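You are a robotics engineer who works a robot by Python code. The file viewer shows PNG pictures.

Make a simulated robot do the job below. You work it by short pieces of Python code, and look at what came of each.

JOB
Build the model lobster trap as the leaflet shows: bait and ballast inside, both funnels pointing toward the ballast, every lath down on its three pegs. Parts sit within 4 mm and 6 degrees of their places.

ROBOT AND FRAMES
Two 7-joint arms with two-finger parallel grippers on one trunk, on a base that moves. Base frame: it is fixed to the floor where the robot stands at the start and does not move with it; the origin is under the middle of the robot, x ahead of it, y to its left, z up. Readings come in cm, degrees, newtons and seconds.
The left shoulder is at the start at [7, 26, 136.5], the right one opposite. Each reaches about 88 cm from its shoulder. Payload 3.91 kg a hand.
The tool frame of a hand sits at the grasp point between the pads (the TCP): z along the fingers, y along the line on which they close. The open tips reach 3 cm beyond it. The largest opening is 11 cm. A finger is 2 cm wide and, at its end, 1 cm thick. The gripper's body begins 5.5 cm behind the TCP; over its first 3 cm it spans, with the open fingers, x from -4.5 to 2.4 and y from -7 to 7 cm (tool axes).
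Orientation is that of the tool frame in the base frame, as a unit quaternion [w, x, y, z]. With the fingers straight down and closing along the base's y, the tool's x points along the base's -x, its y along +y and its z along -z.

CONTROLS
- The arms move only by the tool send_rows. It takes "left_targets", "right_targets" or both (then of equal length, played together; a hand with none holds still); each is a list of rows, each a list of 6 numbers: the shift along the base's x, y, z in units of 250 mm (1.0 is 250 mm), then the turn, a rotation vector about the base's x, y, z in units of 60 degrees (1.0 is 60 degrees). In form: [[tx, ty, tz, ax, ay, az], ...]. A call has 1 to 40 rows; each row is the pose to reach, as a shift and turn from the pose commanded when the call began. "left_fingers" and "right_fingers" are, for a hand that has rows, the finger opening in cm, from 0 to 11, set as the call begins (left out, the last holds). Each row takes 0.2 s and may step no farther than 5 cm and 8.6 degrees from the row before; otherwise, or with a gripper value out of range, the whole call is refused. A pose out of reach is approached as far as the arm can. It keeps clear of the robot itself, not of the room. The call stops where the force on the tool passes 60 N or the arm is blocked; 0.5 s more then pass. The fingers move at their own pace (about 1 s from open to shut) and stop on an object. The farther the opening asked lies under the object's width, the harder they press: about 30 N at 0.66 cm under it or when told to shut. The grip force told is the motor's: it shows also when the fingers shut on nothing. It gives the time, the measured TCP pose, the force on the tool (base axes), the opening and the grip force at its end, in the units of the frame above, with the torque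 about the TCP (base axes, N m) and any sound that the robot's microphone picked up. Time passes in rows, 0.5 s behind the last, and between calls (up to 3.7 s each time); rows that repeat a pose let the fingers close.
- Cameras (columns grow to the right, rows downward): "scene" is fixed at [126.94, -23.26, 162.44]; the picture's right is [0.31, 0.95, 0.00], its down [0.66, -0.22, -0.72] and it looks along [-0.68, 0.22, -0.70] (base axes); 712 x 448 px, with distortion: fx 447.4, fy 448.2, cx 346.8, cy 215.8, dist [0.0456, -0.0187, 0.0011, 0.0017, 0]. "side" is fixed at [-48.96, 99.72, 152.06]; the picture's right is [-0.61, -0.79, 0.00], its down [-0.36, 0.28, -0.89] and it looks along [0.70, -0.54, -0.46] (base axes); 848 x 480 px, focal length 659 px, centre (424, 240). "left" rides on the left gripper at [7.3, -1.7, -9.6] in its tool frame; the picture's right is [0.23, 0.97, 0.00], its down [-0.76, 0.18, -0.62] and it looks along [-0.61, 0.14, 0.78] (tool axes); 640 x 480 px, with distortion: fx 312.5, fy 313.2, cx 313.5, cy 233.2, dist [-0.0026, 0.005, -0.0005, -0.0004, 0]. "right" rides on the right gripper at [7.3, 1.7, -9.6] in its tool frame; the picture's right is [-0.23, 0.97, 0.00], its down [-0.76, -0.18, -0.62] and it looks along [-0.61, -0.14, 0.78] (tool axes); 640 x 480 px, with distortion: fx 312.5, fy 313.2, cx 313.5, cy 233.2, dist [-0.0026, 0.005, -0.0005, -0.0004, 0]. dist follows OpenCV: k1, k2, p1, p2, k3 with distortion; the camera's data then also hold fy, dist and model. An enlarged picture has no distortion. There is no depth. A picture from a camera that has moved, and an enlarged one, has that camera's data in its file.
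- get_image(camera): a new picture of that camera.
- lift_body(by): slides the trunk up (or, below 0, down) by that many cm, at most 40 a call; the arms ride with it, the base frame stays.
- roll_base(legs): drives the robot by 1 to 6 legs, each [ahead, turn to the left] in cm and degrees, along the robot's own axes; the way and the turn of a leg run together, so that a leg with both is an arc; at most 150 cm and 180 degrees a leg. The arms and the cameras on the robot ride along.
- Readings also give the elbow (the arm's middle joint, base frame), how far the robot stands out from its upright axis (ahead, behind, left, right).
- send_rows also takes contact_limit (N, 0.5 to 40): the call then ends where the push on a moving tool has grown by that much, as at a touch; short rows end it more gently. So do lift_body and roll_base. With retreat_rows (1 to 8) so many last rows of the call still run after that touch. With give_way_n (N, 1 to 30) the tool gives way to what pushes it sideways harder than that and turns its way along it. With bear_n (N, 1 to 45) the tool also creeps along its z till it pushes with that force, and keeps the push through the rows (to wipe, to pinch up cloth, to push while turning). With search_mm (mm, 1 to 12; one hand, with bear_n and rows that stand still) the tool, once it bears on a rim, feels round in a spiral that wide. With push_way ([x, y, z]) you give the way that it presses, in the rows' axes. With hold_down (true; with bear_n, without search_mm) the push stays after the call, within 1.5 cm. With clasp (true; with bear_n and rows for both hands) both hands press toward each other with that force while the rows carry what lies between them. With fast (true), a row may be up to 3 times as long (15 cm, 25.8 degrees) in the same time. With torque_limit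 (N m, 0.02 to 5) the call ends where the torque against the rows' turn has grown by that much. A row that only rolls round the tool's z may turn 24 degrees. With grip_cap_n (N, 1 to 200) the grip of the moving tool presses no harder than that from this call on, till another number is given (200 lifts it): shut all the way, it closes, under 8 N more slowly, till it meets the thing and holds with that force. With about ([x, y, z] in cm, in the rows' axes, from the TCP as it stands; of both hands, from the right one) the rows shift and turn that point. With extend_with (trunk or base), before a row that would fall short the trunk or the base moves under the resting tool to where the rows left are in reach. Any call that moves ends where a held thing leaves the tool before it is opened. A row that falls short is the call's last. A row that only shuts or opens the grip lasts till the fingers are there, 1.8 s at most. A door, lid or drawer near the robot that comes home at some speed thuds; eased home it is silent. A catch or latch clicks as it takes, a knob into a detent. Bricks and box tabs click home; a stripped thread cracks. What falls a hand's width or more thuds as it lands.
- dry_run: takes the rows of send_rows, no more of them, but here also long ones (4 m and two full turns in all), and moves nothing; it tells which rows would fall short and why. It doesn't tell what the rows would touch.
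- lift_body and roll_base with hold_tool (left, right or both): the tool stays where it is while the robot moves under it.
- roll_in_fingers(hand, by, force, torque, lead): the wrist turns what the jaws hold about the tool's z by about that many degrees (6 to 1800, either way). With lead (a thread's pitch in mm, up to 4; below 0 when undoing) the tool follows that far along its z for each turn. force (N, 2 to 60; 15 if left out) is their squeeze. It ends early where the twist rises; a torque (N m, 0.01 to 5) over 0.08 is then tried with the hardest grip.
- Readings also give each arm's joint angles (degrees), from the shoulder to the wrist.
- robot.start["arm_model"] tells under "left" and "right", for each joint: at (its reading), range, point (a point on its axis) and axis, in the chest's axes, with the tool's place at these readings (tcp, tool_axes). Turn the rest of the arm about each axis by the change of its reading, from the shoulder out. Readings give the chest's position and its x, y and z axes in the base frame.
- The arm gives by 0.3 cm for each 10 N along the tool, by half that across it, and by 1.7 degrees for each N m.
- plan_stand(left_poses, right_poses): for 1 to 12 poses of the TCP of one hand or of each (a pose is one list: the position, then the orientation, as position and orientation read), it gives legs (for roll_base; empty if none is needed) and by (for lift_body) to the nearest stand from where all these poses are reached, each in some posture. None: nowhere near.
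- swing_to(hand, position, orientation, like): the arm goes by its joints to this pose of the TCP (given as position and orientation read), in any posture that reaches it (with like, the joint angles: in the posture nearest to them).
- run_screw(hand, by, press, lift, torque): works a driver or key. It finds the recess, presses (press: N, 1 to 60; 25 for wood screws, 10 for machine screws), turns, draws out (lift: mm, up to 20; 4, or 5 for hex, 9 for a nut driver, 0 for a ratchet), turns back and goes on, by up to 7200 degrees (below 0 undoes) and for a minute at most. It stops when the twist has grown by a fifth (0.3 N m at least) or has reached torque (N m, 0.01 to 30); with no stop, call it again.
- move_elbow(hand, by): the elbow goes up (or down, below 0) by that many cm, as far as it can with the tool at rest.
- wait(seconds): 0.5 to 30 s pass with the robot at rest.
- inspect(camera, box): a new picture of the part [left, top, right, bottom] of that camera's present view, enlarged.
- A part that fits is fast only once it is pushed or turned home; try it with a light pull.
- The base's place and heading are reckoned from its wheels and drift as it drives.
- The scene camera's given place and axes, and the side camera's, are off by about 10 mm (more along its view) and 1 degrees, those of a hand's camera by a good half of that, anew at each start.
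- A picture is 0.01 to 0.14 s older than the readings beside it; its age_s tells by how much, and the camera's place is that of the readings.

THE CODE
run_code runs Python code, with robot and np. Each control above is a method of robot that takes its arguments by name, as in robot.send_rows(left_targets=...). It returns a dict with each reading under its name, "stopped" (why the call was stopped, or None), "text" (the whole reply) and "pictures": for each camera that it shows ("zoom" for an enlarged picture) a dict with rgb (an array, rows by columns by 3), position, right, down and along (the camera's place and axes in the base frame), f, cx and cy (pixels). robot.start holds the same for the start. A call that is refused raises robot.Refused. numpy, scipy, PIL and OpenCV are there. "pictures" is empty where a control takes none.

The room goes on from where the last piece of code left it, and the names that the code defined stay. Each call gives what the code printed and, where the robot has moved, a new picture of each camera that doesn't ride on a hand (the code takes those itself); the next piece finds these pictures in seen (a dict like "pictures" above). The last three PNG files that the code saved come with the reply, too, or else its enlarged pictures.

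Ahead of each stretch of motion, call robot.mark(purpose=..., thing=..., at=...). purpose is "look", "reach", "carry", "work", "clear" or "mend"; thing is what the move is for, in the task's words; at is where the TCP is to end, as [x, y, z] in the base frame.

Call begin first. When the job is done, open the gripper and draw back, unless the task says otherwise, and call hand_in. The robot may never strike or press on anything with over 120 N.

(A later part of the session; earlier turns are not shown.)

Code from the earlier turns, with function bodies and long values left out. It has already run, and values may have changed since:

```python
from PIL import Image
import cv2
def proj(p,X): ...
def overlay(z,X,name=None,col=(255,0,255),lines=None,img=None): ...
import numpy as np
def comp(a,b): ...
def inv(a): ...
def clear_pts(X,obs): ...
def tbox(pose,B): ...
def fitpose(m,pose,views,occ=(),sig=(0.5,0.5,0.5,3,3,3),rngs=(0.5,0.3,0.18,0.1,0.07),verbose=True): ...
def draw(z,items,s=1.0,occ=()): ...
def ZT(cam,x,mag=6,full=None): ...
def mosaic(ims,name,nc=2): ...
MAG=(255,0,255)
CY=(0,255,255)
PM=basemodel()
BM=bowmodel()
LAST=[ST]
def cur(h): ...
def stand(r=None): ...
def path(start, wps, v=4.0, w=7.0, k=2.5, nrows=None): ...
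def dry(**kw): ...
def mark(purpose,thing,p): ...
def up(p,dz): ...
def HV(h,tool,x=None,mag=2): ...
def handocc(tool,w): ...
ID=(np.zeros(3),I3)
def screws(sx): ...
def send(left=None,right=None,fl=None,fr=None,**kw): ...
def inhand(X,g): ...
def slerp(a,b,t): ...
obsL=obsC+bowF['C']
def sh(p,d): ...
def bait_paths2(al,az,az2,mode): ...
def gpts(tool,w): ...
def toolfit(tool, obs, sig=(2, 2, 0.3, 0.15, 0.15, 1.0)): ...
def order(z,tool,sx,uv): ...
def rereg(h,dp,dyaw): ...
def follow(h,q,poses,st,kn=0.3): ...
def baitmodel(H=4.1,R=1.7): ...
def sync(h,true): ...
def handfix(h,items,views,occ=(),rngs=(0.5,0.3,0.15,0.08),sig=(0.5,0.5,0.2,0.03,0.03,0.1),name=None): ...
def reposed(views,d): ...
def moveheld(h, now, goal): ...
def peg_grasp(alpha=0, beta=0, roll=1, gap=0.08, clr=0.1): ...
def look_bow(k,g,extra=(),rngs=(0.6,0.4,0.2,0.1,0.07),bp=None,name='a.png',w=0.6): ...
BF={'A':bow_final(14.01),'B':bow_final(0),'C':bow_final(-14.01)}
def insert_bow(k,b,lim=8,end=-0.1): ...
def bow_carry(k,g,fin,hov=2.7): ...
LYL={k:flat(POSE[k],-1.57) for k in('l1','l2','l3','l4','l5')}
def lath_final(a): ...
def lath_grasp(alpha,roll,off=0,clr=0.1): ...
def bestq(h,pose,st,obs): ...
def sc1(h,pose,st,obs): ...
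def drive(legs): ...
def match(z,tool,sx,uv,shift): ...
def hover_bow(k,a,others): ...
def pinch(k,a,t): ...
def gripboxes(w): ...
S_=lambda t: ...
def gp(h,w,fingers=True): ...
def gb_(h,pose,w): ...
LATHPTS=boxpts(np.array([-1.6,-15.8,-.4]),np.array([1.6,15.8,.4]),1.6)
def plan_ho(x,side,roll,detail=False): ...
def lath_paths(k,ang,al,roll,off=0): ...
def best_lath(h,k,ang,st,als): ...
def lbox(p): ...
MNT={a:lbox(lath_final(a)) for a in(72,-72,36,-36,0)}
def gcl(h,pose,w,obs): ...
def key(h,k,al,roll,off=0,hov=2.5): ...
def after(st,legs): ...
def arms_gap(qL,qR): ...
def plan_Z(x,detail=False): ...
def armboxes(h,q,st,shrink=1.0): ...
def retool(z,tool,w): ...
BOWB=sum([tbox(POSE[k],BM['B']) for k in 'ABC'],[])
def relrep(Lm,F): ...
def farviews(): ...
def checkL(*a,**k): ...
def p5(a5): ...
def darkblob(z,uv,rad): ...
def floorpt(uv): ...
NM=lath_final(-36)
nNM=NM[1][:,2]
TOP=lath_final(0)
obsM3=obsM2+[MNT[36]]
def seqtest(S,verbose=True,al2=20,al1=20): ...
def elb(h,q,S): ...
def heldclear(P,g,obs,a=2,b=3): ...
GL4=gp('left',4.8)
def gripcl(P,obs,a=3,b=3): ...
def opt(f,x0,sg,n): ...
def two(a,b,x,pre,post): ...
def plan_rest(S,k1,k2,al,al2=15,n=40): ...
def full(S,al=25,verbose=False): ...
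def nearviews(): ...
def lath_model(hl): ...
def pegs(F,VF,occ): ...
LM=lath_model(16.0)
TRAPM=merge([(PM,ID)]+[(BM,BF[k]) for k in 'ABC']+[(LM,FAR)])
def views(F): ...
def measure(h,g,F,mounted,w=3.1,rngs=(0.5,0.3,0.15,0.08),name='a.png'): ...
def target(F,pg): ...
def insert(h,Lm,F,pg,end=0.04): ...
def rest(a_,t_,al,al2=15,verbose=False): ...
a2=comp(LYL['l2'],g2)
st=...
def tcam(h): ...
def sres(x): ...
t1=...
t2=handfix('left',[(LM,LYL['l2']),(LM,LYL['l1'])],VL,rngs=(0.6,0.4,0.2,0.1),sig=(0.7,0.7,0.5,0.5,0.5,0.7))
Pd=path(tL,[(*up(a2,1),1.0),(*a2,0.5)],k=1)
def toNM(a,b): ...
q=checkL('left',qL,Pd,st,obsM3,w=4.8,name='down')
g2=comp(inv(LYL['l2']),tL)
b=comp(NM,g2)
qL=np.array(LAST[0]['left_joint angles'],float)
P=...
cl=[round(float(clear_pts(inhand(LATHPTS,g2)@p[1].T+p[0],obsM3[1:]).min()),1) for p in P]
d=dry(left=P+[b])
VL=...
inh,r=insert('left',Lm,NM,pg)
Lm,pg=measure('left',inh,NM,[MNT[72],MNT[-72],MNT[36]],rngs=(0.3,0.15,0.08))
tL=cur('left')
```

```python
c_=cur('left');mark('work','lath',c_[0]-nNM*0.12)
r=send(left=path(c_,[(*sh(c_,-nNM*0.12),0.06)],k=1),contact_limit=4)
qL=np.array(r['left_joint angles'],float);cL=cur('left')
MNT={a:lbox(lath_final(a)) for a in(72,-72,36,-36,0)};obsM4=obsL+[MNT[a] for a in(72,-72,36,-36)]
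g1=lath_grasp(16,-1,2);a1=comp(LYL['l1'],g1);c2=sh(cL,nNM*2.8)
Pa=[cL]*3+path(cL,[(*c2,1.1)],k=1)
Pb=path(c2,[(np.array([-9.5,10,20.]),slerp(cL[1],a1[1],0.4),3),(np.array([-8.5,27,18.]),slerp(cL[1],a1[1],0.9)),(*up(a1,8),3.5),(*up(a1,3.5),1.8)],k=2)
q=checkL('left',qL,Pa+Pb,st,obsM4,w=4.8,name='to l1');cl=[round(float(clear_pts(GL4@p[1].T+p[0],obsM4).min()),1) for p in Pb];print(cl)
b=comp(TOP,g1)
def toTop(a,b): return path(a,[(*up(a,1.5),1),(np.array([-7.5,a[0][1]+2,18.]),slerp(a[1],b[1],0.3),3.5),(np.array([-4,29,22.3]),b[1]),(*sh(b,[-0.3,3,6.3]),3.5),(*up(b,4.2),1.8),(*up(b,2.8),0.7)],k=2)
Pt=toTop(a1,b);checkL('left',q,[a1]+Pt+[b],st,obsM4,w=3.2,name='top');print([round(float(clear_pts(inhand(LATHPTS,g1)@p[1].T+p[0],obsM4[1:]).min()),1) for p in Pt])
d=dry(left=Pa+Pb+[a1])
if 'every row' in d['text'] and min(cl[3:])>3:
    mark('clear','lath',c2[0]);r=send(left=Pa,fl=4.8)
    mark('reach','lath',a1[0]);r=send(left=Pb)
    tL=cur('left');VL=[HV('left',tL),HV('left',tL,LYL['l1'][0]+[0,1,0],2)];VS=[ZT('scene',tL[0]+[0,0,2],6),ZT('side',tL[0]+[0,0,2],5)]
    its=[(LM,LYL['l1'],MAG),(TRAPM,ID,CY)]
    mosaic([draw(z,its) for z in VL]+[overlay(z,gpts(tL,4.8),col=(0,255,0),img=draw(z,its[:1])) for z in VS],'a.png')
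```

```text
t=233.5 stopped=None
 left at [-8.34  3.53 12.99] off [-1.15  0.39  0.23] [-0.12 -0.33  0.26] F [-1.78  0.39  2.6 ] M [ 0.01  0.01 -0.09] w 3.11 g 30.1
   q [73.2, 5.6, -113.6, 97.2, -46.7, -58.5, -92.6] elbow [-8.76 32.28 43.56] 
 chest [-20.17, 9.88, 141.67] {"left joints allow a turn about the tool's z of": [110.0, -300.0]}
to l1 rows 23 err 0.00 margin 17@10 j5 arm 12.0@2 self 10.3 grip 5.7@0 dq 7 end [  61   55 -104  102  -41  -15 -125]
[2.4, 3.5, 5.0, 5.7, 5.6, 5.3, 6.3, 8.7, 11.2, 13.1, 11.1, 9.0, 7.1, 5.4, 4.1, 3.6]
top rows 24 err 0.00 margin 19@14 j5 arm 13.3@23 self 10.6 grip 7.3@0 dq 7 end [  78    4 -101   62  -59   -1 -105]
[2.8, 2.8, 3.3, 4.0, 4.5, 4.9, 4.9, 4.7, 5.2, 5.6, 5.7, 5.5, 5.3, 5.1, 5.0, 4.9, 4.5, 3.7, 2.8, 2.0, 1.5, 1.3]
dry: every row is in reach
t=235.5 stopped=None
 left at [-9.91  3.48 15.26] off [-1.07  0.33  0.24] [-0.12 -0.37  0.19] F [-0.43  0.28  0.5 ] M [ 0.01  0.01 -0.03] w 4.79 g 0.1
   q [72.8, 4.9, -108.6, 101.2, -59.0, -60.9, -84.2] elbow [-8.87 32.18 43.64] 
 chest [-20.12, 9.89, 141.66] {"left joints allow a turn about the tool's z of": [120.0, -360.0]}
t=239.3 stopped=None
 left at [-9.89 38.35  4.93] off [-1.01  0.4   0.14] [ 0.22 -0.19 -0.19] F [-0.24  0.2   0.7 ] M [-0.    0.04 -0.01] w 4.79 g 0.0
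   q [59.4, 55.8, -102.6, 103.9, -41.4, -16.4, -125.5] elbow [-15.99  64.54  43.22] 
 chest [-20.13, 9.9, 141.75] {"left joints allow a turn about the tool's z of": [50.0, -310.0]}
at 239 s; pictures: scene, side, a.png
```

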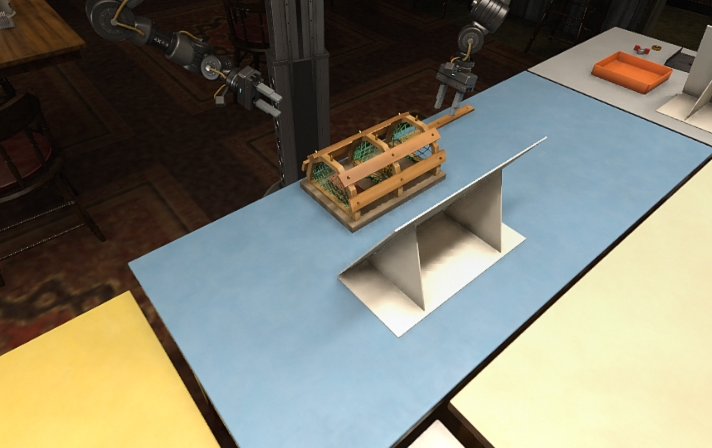

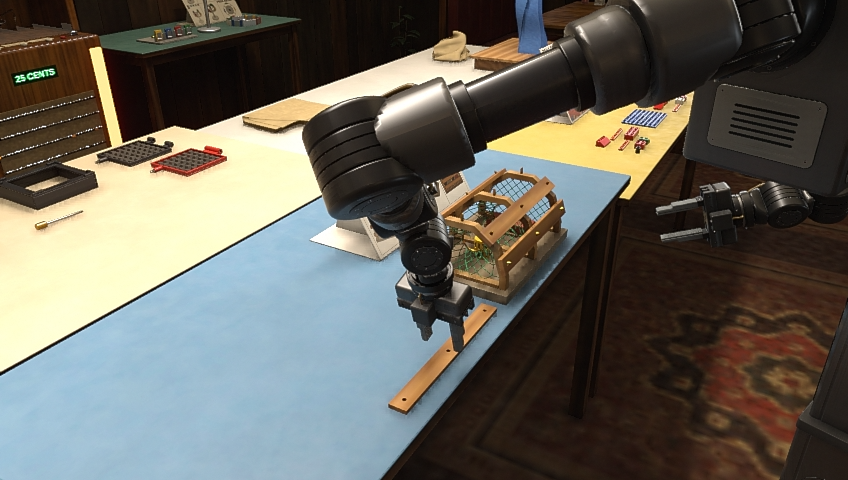

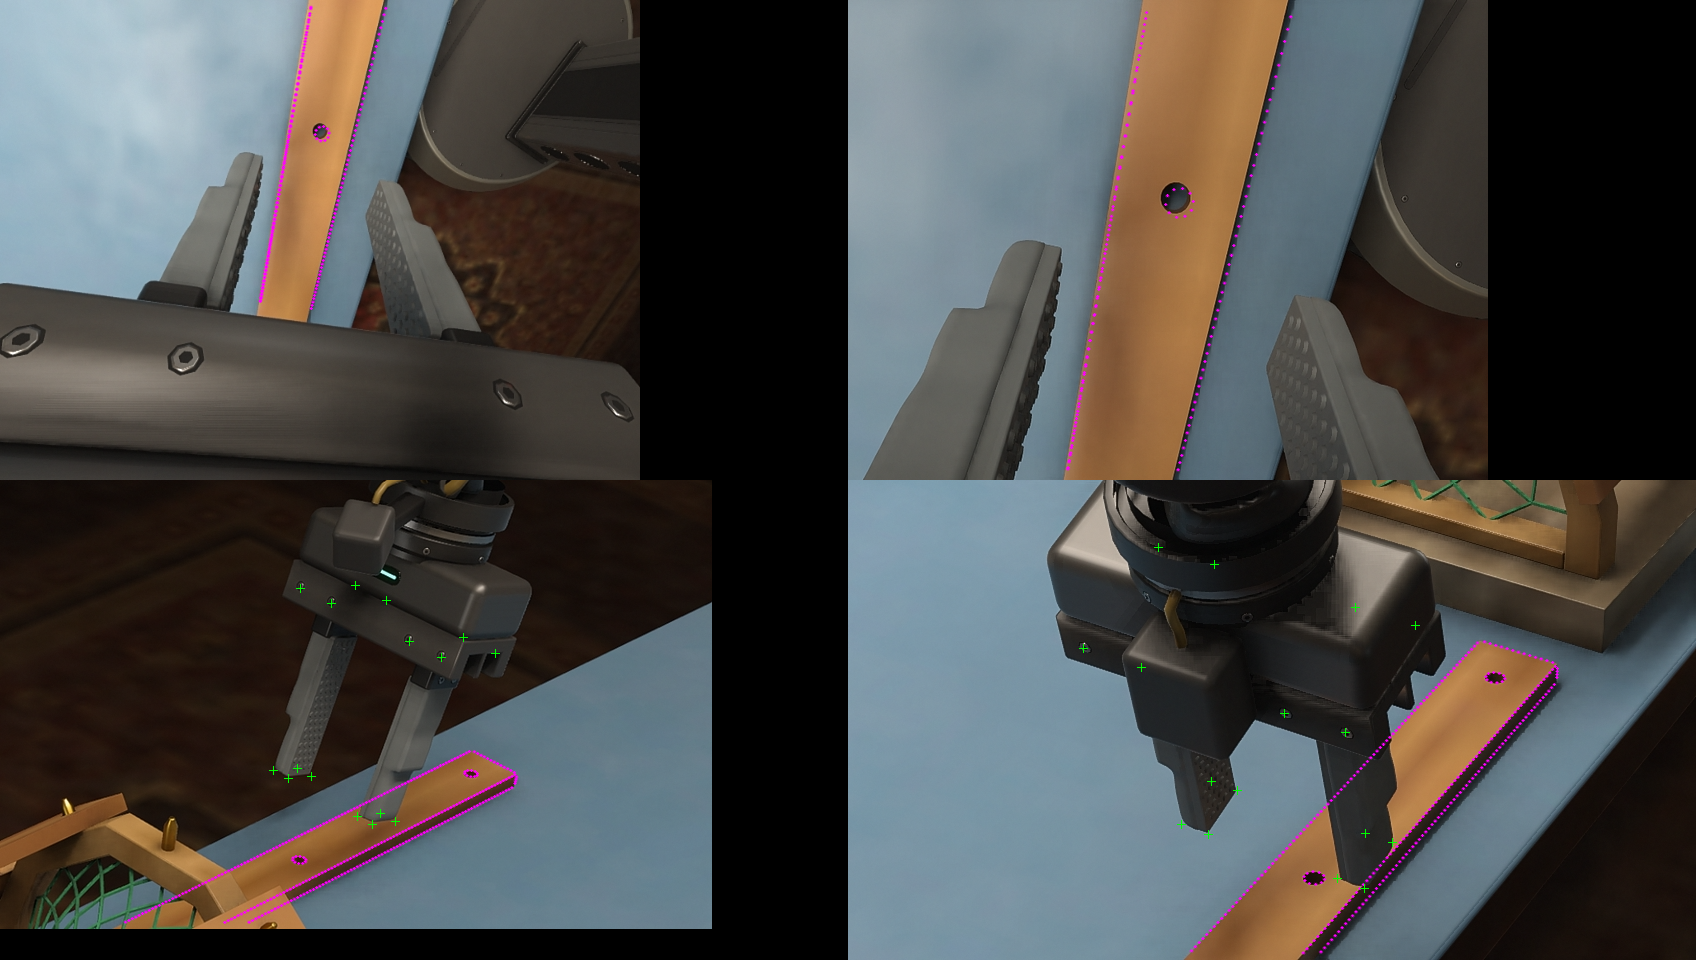

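```python
t2=handfix('left',[(LM,LYL['l1'])],VL,rngs=(0.3,0.2,0.1),sig=(0.3,0.3,0.2,0.2,0.2,0.5))
assert np.linalg.norm(t2[0]-tL[0])<0.4
sync('left',t2)
r=send(left=path(cur('left'),[(*up(a1,1),1.0),(*a1,0.5)],k=1),contact_limit=6)
if not r['stopped']: r=send(left=[cur('left')]*2,fl=0)
tL=cur('left');VL=[HV('left',tL),HV('left',tL,LYL['l1'][0]+[0,1,0],2)]
mosaic([draw(z,[(LM,LYL['l1'],MAG)]) for z in VL],'a.png')
```

```text
fit d [ 0.12 -0.14  0.7   0.03 -0.03  0.27] sd [0.01 0.03 0.05 0.37 0.37 0.07] inl ['136/143', '105/113']
left true-cmd [-0.1   0.15 -0.7 ] [-0.03  0.03 -0.27]
Traceback (most recent call last):
  File "code142", line 2, in <module>
    assert np.linalg.norm(t2[0]-tL[0])<0.4
           ^^^^^^^^^^^^^^^^^^^^^^^^^^^^^^^
AssertionError
at 239 s; pictures: none, as the robot has not moved
```

```python
def screwpix(z,tool,sx,idx):
    g=cv2.cvtColor(z['rgb'],cv2.COLOR_RGB2GRAY).astype(float);out=[]
    for u,v in proj(z,screws(sx)@tool[1].T+tool[0])[idx]:
        u0,v0=int(round(u)),int(round(v));s=g[v0-8:v0+9,u0-8:u0+9];m=np.abs(s-np.median(s));m=m*(m>0.4*m.max());yy,xx=np.mgrid[-8:9,-8:9];out.append((u0+(m*xx).sum()/m.sum(),v0+(m*yy).sum()/m.sum()))
    return out
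pS=screwpix(VS[0],tL,1,[0,1,2,3]);print(np.round(proj(VS[1],screws(-1)@tL[1].T+tL[0])));pT=screwpix(VS[1],tL,-1,[0,2,3]);print(np.round(pS,1),np.round(pT,1))
t1=toolfit(tL,[match(VS[0],tL,1,pS,np.zeros(2)),match(VS[1],tL,-1,pT,np.zeros(2))],sig=(2,2,1,0.7,0.7,1.0))
mosaic([draw(retool(z,t1,4.8),[(LM,LYL['l1'],MAG)]) for z in VL]+[overlay(z,gpts(t1,4.8),col=(0,255,0)) for z in VS],'a.png')
```

```text
[[235. 168.]
 [293. 187.]
 [436. 233.]
 [497. 252.]]
[[442.8 172.8]
 [410.2 156.7]
 [333.  119. ]
 [302.2 104.2]] [[235.7 163. ]
 [437.2 233.7]
 [498.3 253.9]]
tool d [ 0.02  0.1   0.14 -0.11 -0.9   0.01] rms 1.0200682787071476
at 239 s; pictures: a.png
```

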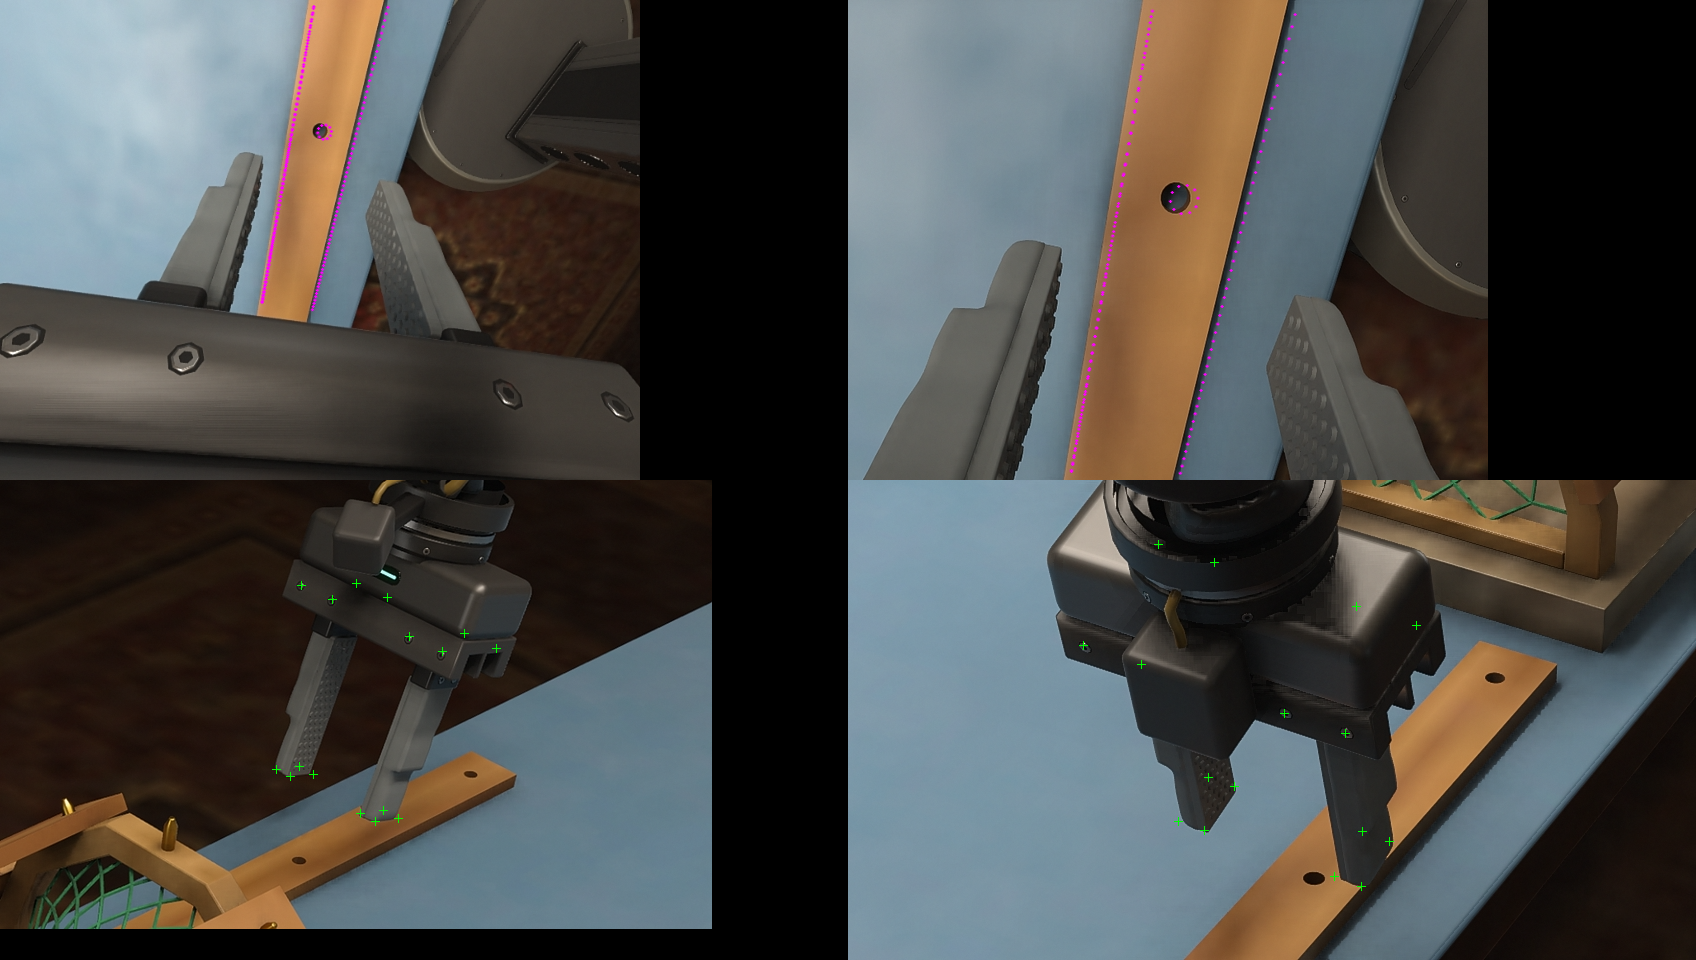

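```python
sync('left',sh(tL,[-0.08,0.08,0.04]))
r=send(left=path(cur('left'),[(*up(a1,1),1.0),(*a1,0.5)],k=1),contact_limit=6)
if not r['stopped']: r=send(left=[cur('left')]*2,fl=0)
tL=cur('left');VL=[HV('left',tL),HV('left',tL,LYL['l1'][0]+[0,1,0],2)]
mosaic([draw(z,[(LM,LYL['l1'],MAG)]) for z in VL],'a.png')
```

```text
t=241.3 stopped=None
 left at [-9.87 38.43  1.34] off [-0.98  0.49  0.05] [ 0.15 -0.09 -0.2 ] F [-0.56  0.76 -0.1 ] M [-0.02  0.01  0.  ] w 4.79 g 0.1
   q [55.6, 53.0, -103.2, 97.8, -37.2, -15.4, -129.1] elbow [-15.84  63.42  41.04] 
 chest [-20.12, 9.9, 141.75] {"left joints allow a turn about the tool's z of": [50.0, -320.0]}
t=242.3 stopped=None
 left at [-9.93 38.22  1.36] off [-1.05  0.28  0.07] [ 0.15 -0.09 -0.2 ] F [0.22 0.02 1.1 ] M [0.02 0.   0.02] w 3.1 g 29.7
   q [55.7, 53.1, -103.1, 97.9, -37.3, -15.4, -129.0] elbow [-15.84  63.42  41.04] 
 chest [-20.12, 9.89, 141.74] {'left_mean force': [0.05, 0.11, 0.57], 'right_mean force': [-0.2, -0.14, 0.04], "left joints allow a turn about the tool's z of": [50.0, -320.0]}
at 242 s; pictures: scene, side, a.png
```

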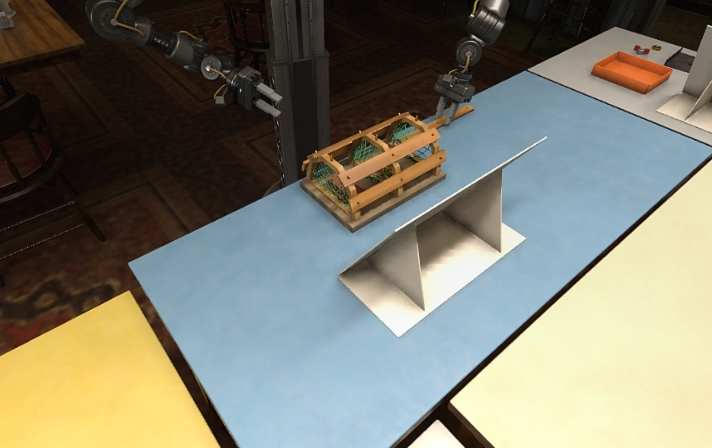

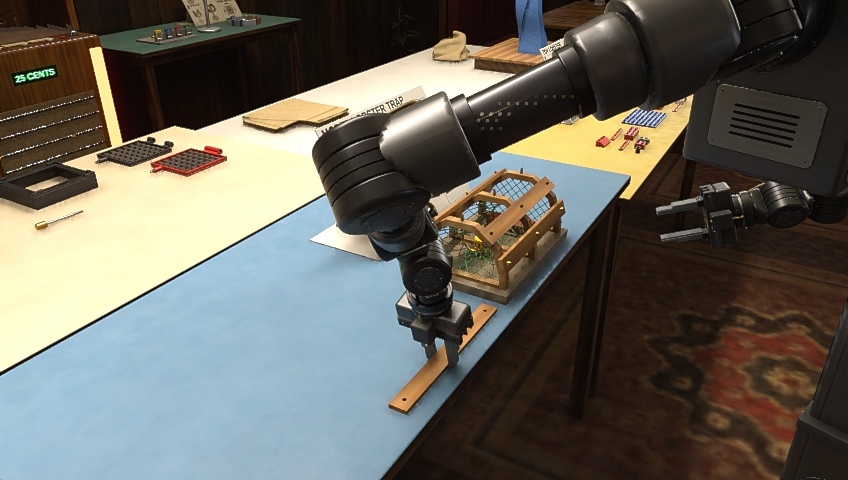

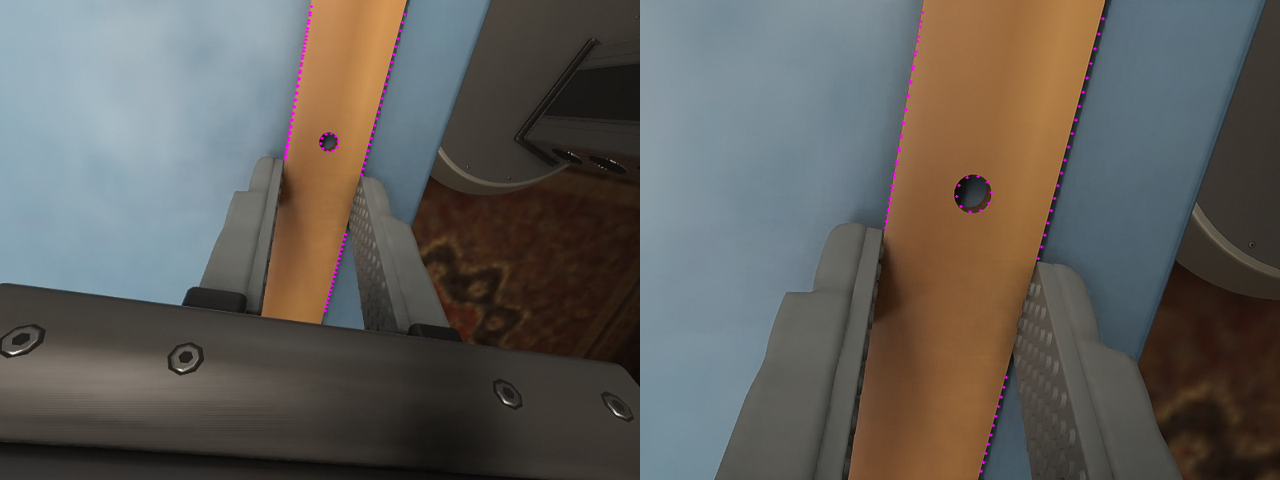

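```python
g1=comp(inv(LYL['l1']),tL);b=comp(TOP,g1);qL=np.array(LAST[0]['left_joint angles'],float)
P=path(tL,[(*sh(tL,[0,0.2,1.5]),1),(*sh(tL,[0.5,2.2,7]),2.5),(np.array([-7.5,tL[0][1]+2,18.]),slerp(tL[1],b[1],0.3),3.5),(np.array([-4,29,22.3]),b[1]),(*sh(b,[-0.3,3,6.3]),3.5),(*up(b,4.2),1.8),(*up(b,2.8),0.7)],k=2)
checkL('left',qL,P+[b],st,obsM4,w=3.2,name='top');cl=[round(float(clear_pts(inhand(LATHPTS,g1)@p[1].T+p[0],obsM4[1:]).min()),1) for p in P];print(cl)
d=dry(left=P+[b]);M4=[MNT[a] for a in(72,-72,36,-36)]
if 'every row' in d['text'] and min(cl[3:-6])>3.4:
    mark('carry','lath',b[0]);r=send(left=P)
    Lm,pg=measure('left',g1,TOP,M4)
    tL=cur('left');VL=[HV('left',tL),HV('left',tL,TOP[0]+[0,0,2],3)];mosaic([draw(z,[(LM,Lm,MAG)]) for z in VL],'b.png')
```

```text
top rows 24 err 0.00 margin 17@13 j5 arm 13.3@23 self 10.5 grip 7.6@0 dq 7 end [  78    5  -99   62  -60   -2 -106]
[2.8, 3.0, 3.5, 4.7, 5.3, 5.5, 5.4, 5.0, 4.8, 5.3, 5.6, 5.7, 5.5, 5.3, 5.1, 5.0, 4.9, 4.5, 3.7, 2.8, 2.0, 1.5, 1.3]
dry: every row is in reach
t=247.4 stopped=None
 left at [-0.95  3.16 18.26] off [-0.95  0.33  0.21] [ 0.03 -0.37 -0.11] F [ 0.22  0.56 -0.1 ] M [ 0.01 -0.    0.02] w 3.1 g 30.0
   q [80.3, 6.4, -98.3, 68.7, -62.0, -2.7, -101.9] elbow [-7.63 32.49 49.45] 
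 chest [-20.11, 9.87, 141.72] {"left joints allow a turn about the tool's z of": [100.0, -290.0]}
fit d [-0.19 -0.08  0.03 -0.21 -0.14 -0.17] sd [0.   0.01 0.   0.02 0.14 0.02] inl ['221/222', '219/221', '211/223', '286/295']
lath in final frame: centre (w,len,n) [-0.19 -0.08  2.82] rot [-0.21 -0.14 -0.17] 
 holes [[-0.23, -0.09, 2.88], [-0.19, -0.09, 2.82], [-0.15, -0.09, 2.77]]
peg tips off (w,len,n) C,B,A [[-0.01, 0.02, 0.03], [0.01, 0.03, 0.03], [0.04, 0.01, 0.03]]
at 247 s; pictures: scene, side, a.png, b.png
```

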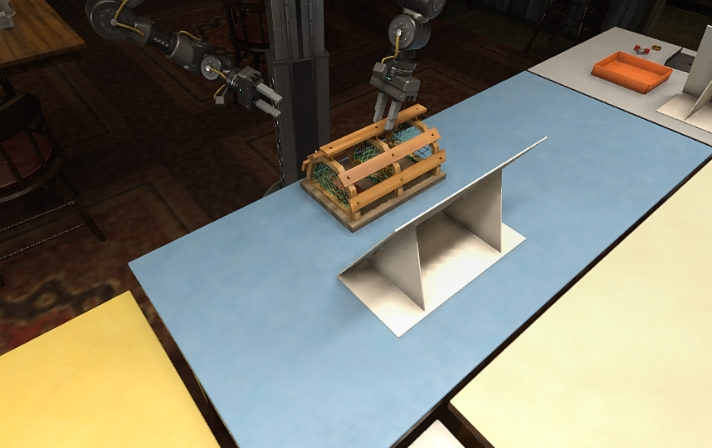

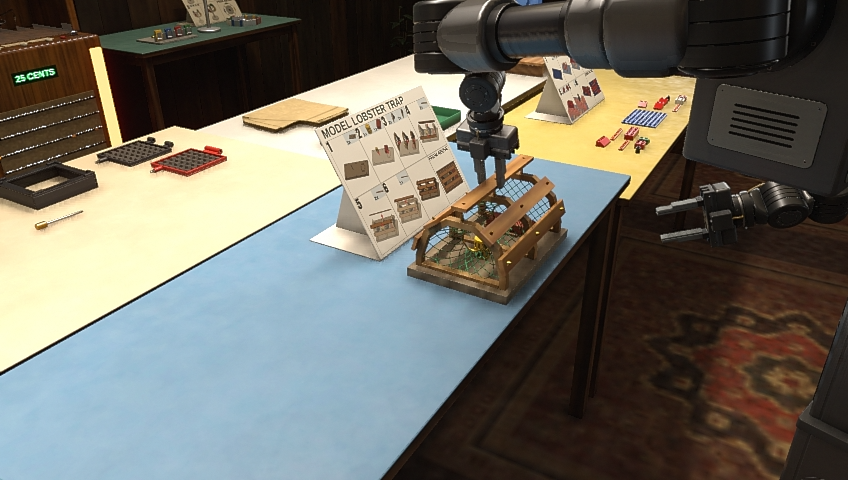

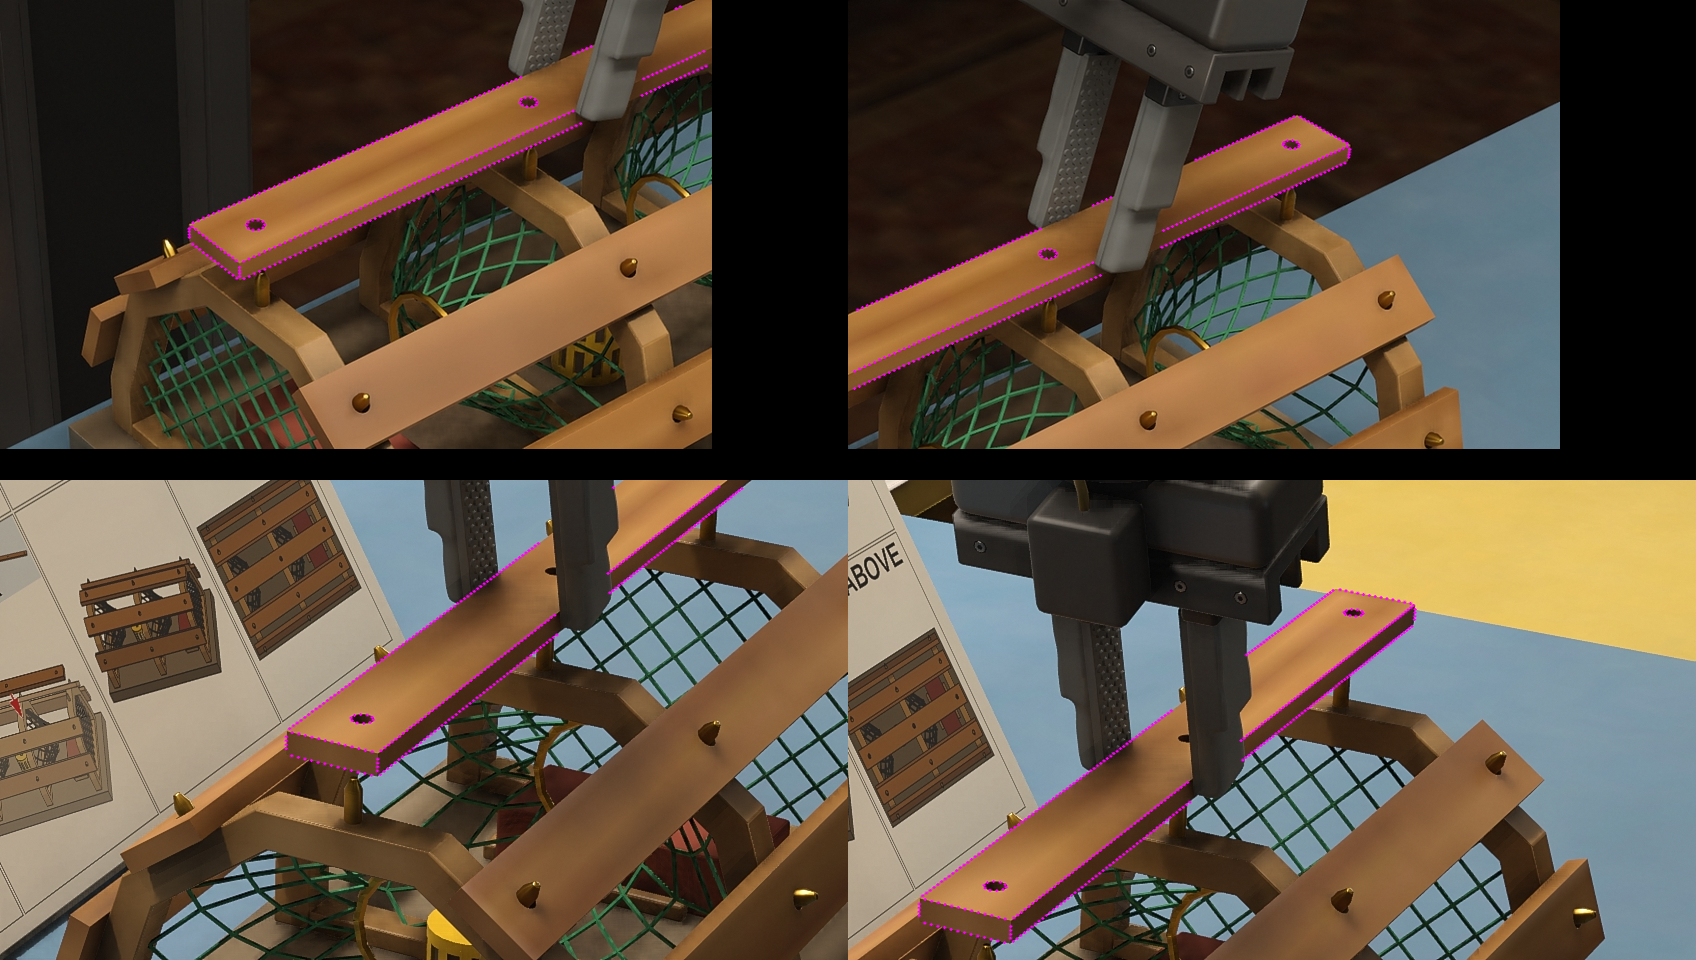

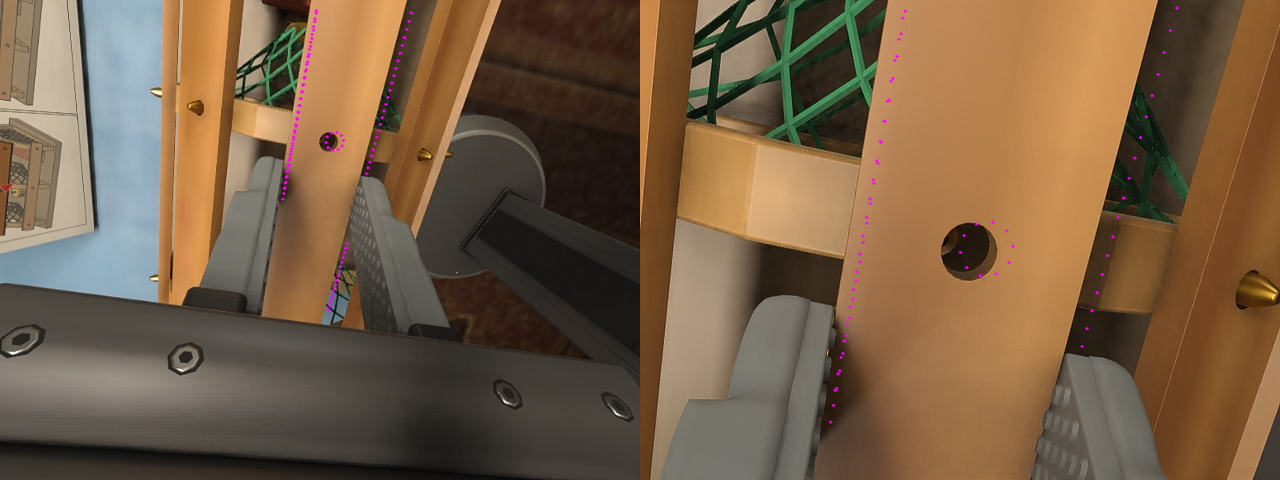

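```python
inh,r=insert('left',Lm,TOP,pg)
Lm,pg=measure('left',inh,TOP,M4,rngs=(0.3,0.15,0.08))
```

```text
t=251.2 stopped=None
 left at [-0.74  3.19 15.38] off [-0.95  0.27  0.07] [ 0.04 -0.2  -0.07] F [-0.17 -0.15  0.4 ] M [-0.01  0.03  0.02] w 3.1 g 30.1
   q [78.0, 5.4, -99.9, 65.0, -59.6, -2.5, -104.4] elbow [-7.96 31.8  47.44] 
 chest [-20.11, 9.88, 141.72] {"left joints allow a turn about the tool's z of": [100.0, -300.0]}
fit d [ 0.02  0.03 -0.02 -0.02 -0.05  0.09] sd [0.   0.01 0.   0.02 0.14 0.02] inl ['204/218', '204/212', '269/281', '205/216']
lath in final frame: centre (w,len,n) [0.03 0.05 0.05] rot [-0.02 -0.05 -0.01] 
 holes [[0.03, 0.05, 0.06], [0.03, 0.05, 0.05], [0.04, 0.05, 0.05]]
peg tips off (w,len,n) C,B,A [[-0.01, 0.03, 0.02], [0.01, 0.02, 0.03], [0.02, 0.02, 0.02]]
at 251 s; pictures: scene, side, a.png
```

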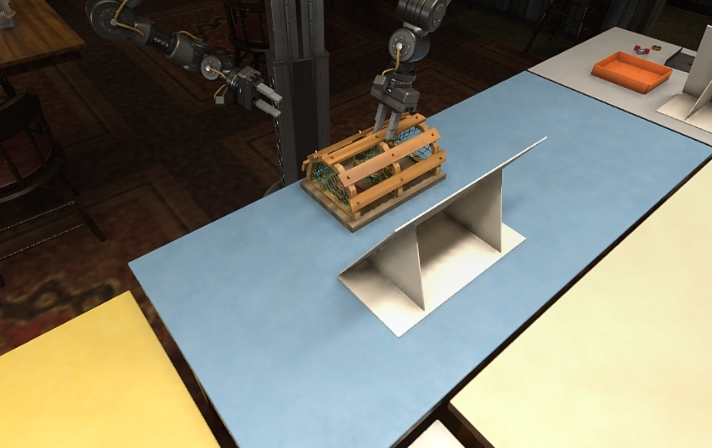

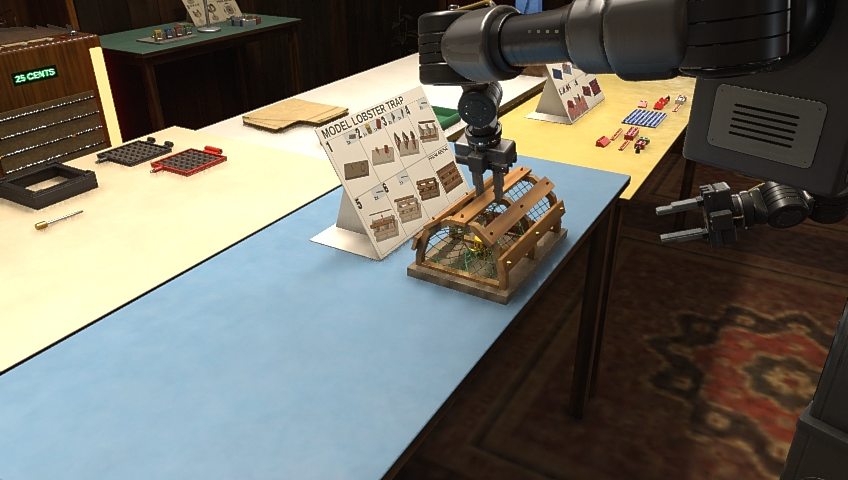

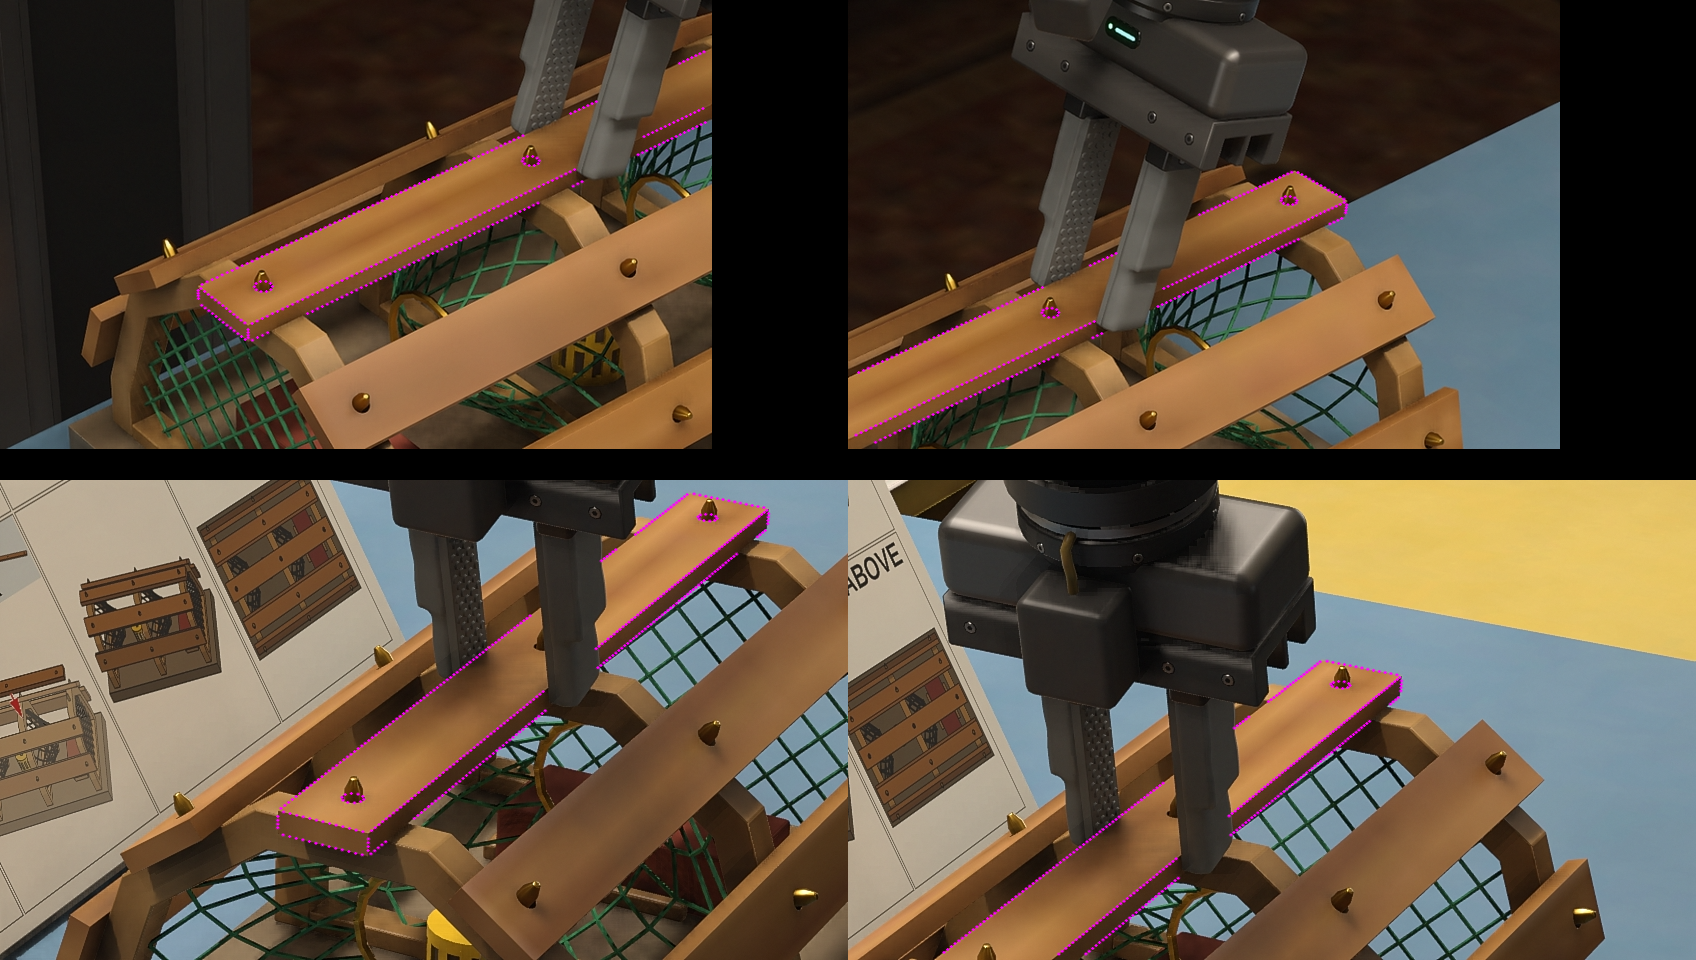

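```python
c_=cur('left');mark('work','lath',c_[0]-[0,0,0.12])
r=send(left=path(c_,[(*up(c_,-0.12),0.06)],k=1),contact_limit=4)
cL=cur('left');end=sh(cL,[-4,12,15]);P=[cL]*3+path(cL,[(*up(cL,3),1.1),(*end,3.2)],k=2)
checkL('left',np.array(r['left_joint angles'],float),P,st,obsM4+[MNT[0]],w=5,name='clear');d=dry(left=P)
if 'every row' in d['text']:
    mark('clear','lobster trap',end[0]);r=send(left=P,fl=5.0)
tL=cur('left');occA=handocc(tL,5)+gb_('left',tL,5)[2:3]+armboxes('left',LAST[0]['left_joint angles'],stand(),0.9)
for a in(72,-72,36,-36,0):
    F=lath_final(a);oth=[MNT[k] for k in MNT if k!=a]
    print(a,end=' ');p=fitpose(LM,F,views(F),occ=occA+BOWB+oth,rngs=(0.3,0.15,0.08),sig=(0.5,0.5,0.5,2,2,2));relrep(p,F)
VB=[ZT('scene',[3,-9,5],5),ZT('scene',[3,9,5],5),ZT('side',[0,10,5],5),ZT('side',[-2,-6,6],5)];allL=list(MNT.values())
for k in 'ABC':
    print(k,end=' ');p=fitpose(BM,BF[k],VB,occ=occA+allL+sum([tbox(BF[j],BM['B']) for j in 'ABC' if j!=k],[]),rngs=(0.25,0.15,0.08))
print('base',end=' ');p=fitpose(PM,ID,VB,occ=occA+allL+BOWB,rngs=(0.25,0.15,0.08))
mosaic([z['rgb'] for z in VB],'a.png')
VL=[HV('left',tL),HV('left',tL,[0,-2,6],2),HV('right',cur('right')),HV('right',cur('right'),[-3,0,5],2)]
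mosaic([z['rgb'] for z in VL],'b.png')
```

```text
t=252.0 stopped=None
 left at [-0.74  3.19 15.38] off [-0.95  0.27  0.19] [-0.06 -0.25  0.03] F [0.54 1.08 2.7 ] M [ 0.04  0.04 -0.03] w 3.1 g 30.0
   q [78.0, 5.4, -99.9, 64.8, -59.6, -2.5, -104.5] elbow [-8.18 31.62 47.37] 
 chest [-20.15, 9.87, 141.73] {"left joints allow a turn about the tool's z of": [100.0, -300.0]}
clear rows 14 err 0.00 margin 11@13 j5 arm 12.6@1 self 10.5 grip 6.5@0 dq 7 end [ 91  27 -91 103 -73   0 -87]
dry: every row is in reach
t=255.6 stopped=None
 left at [-4.61 15.31 30.24] off [-0.81  0.39  0.05] [ 0.   -0.35  0.05] F [-0.11 -0.28  0.2 ] M [-0.04 -0.03 -0.01] w 5.0 g 0.0
   q [91.9, 27.4, -93.4, 105.5, -71.4, -0.6, -84.9] elbow [-5.55 45.96 57.15] 
 chest [-20.08, 9.87, 142.19] {"left joints allow a turn about the tool's z of": [90.0, -260.0]}
72 fit d [ 0.03 -0.02 -0.04  0.06 -0.91 -0.13] sd [0.01 0.02 0.02 0.07 0.3  0.06] inl ['245/269', '227/244', '50/53', '15/16']
lath in final frame: centre (w,len,n) [ 0.05 -0.02  0.02] rot [ 0.14 -0.91  0.02] 
 holes [[0.06, -0.02, -0.01], [0.05, -0.02, 0.02], [0.05, -0.02, 0.05]]
-72 fit d [-0.01  0.02 -0.03 -0.03 -0.46 -0.08] sd [0.01 0.02 0.01 0.03 0.19 0.02] inl ['78/78', '49/49', '265/291', '237/252']
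lath in final frame: centre (w,len,n) [-0.03  0.02  0.  ] rot [-0.09 -0.46  0.  ] 
 holes [[-0.02, 0.02, 0.02], [-0.03, 0.02, 0.0], [-0.03, 0.02, -0.02]]
36 fit d [ 0.07  0.02 -0.   -0.    0.09 -0.07] sd [0.   0.01 0.   0.02 0.11 0.02] inl ['224/262', '206/241', '300/327', '257/272']
lath in final frame: centre (w,len,n) [0.06 0.02 0.04] rot [ 0.04  0.09 -0.06] 
 holes [[0.05, 0.02, 0.03], [0.06, 0.02, 0.04], [0.08, 0.02, 0.05]]
-36 fit d [-0.05  0.04  0.01  0.01  0.02 -0.09] sd [0.   0.02 0.   0.02 0.11 0.02] inl ['246/263', '229/255', '291/316', '239/251']
lath in final frame: centre (w,len,n) [-0.03  0.04  0.04] rot [-0.05  0.02 -0.08] 
 holes [[-0.05, 0.04, 0.05], [-0.03, 0.04, 0.04], [-0.01, 0.04, 0.03]]
0 fit d [ 0.03  0.05  0.05 -0.02  0.05  0.01] sd [0.   0.01 0.   0.02 0.13 0.02] inl ['243/259', '245/253', '319/330', '259/265']
lath in final frame: centre (w,len,n) [0.03 0.05 0.05] rot [-0.02  0.05  0.01] 
 holes [[0.03, 0.05, 0.05], [0.03, 0.05, 0.05], [0.03, 0.05, 0.04]]
A fit d [ 0.02  0.01  0.01  0.02 -0.05 -0.1 ] sd [0.01 0.01 0.01 0.11 0.07 0.08] inl ['28/64', '98/194', '254/383', '93/124']
B fit d [ 0.01  0.    0.02 -0.02  0.02 -0.15] sd [0.01 0.01 0.01 0.1  0.06 0.07] inl ['113/179', '133/194', '127/192', '140/214']
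C fit d [ 0.01 -0.03  0.04 -0.26 -0.13 -0.06] sd [0.01 0.01 0.01 0.11 0.07 0.08] inl ['205/338', '40/49', '27/65', '102/173']
base fit d [-0.01  0.   -0.01 -0.02 -0.02 -0.06] sd [0.01 0.01 0.01 0.04 0.06 0.04] inl ['191/284', '76/113', '210/251', '112/118']
at 256 s; pictures: scene, side, a.png, b.png
```

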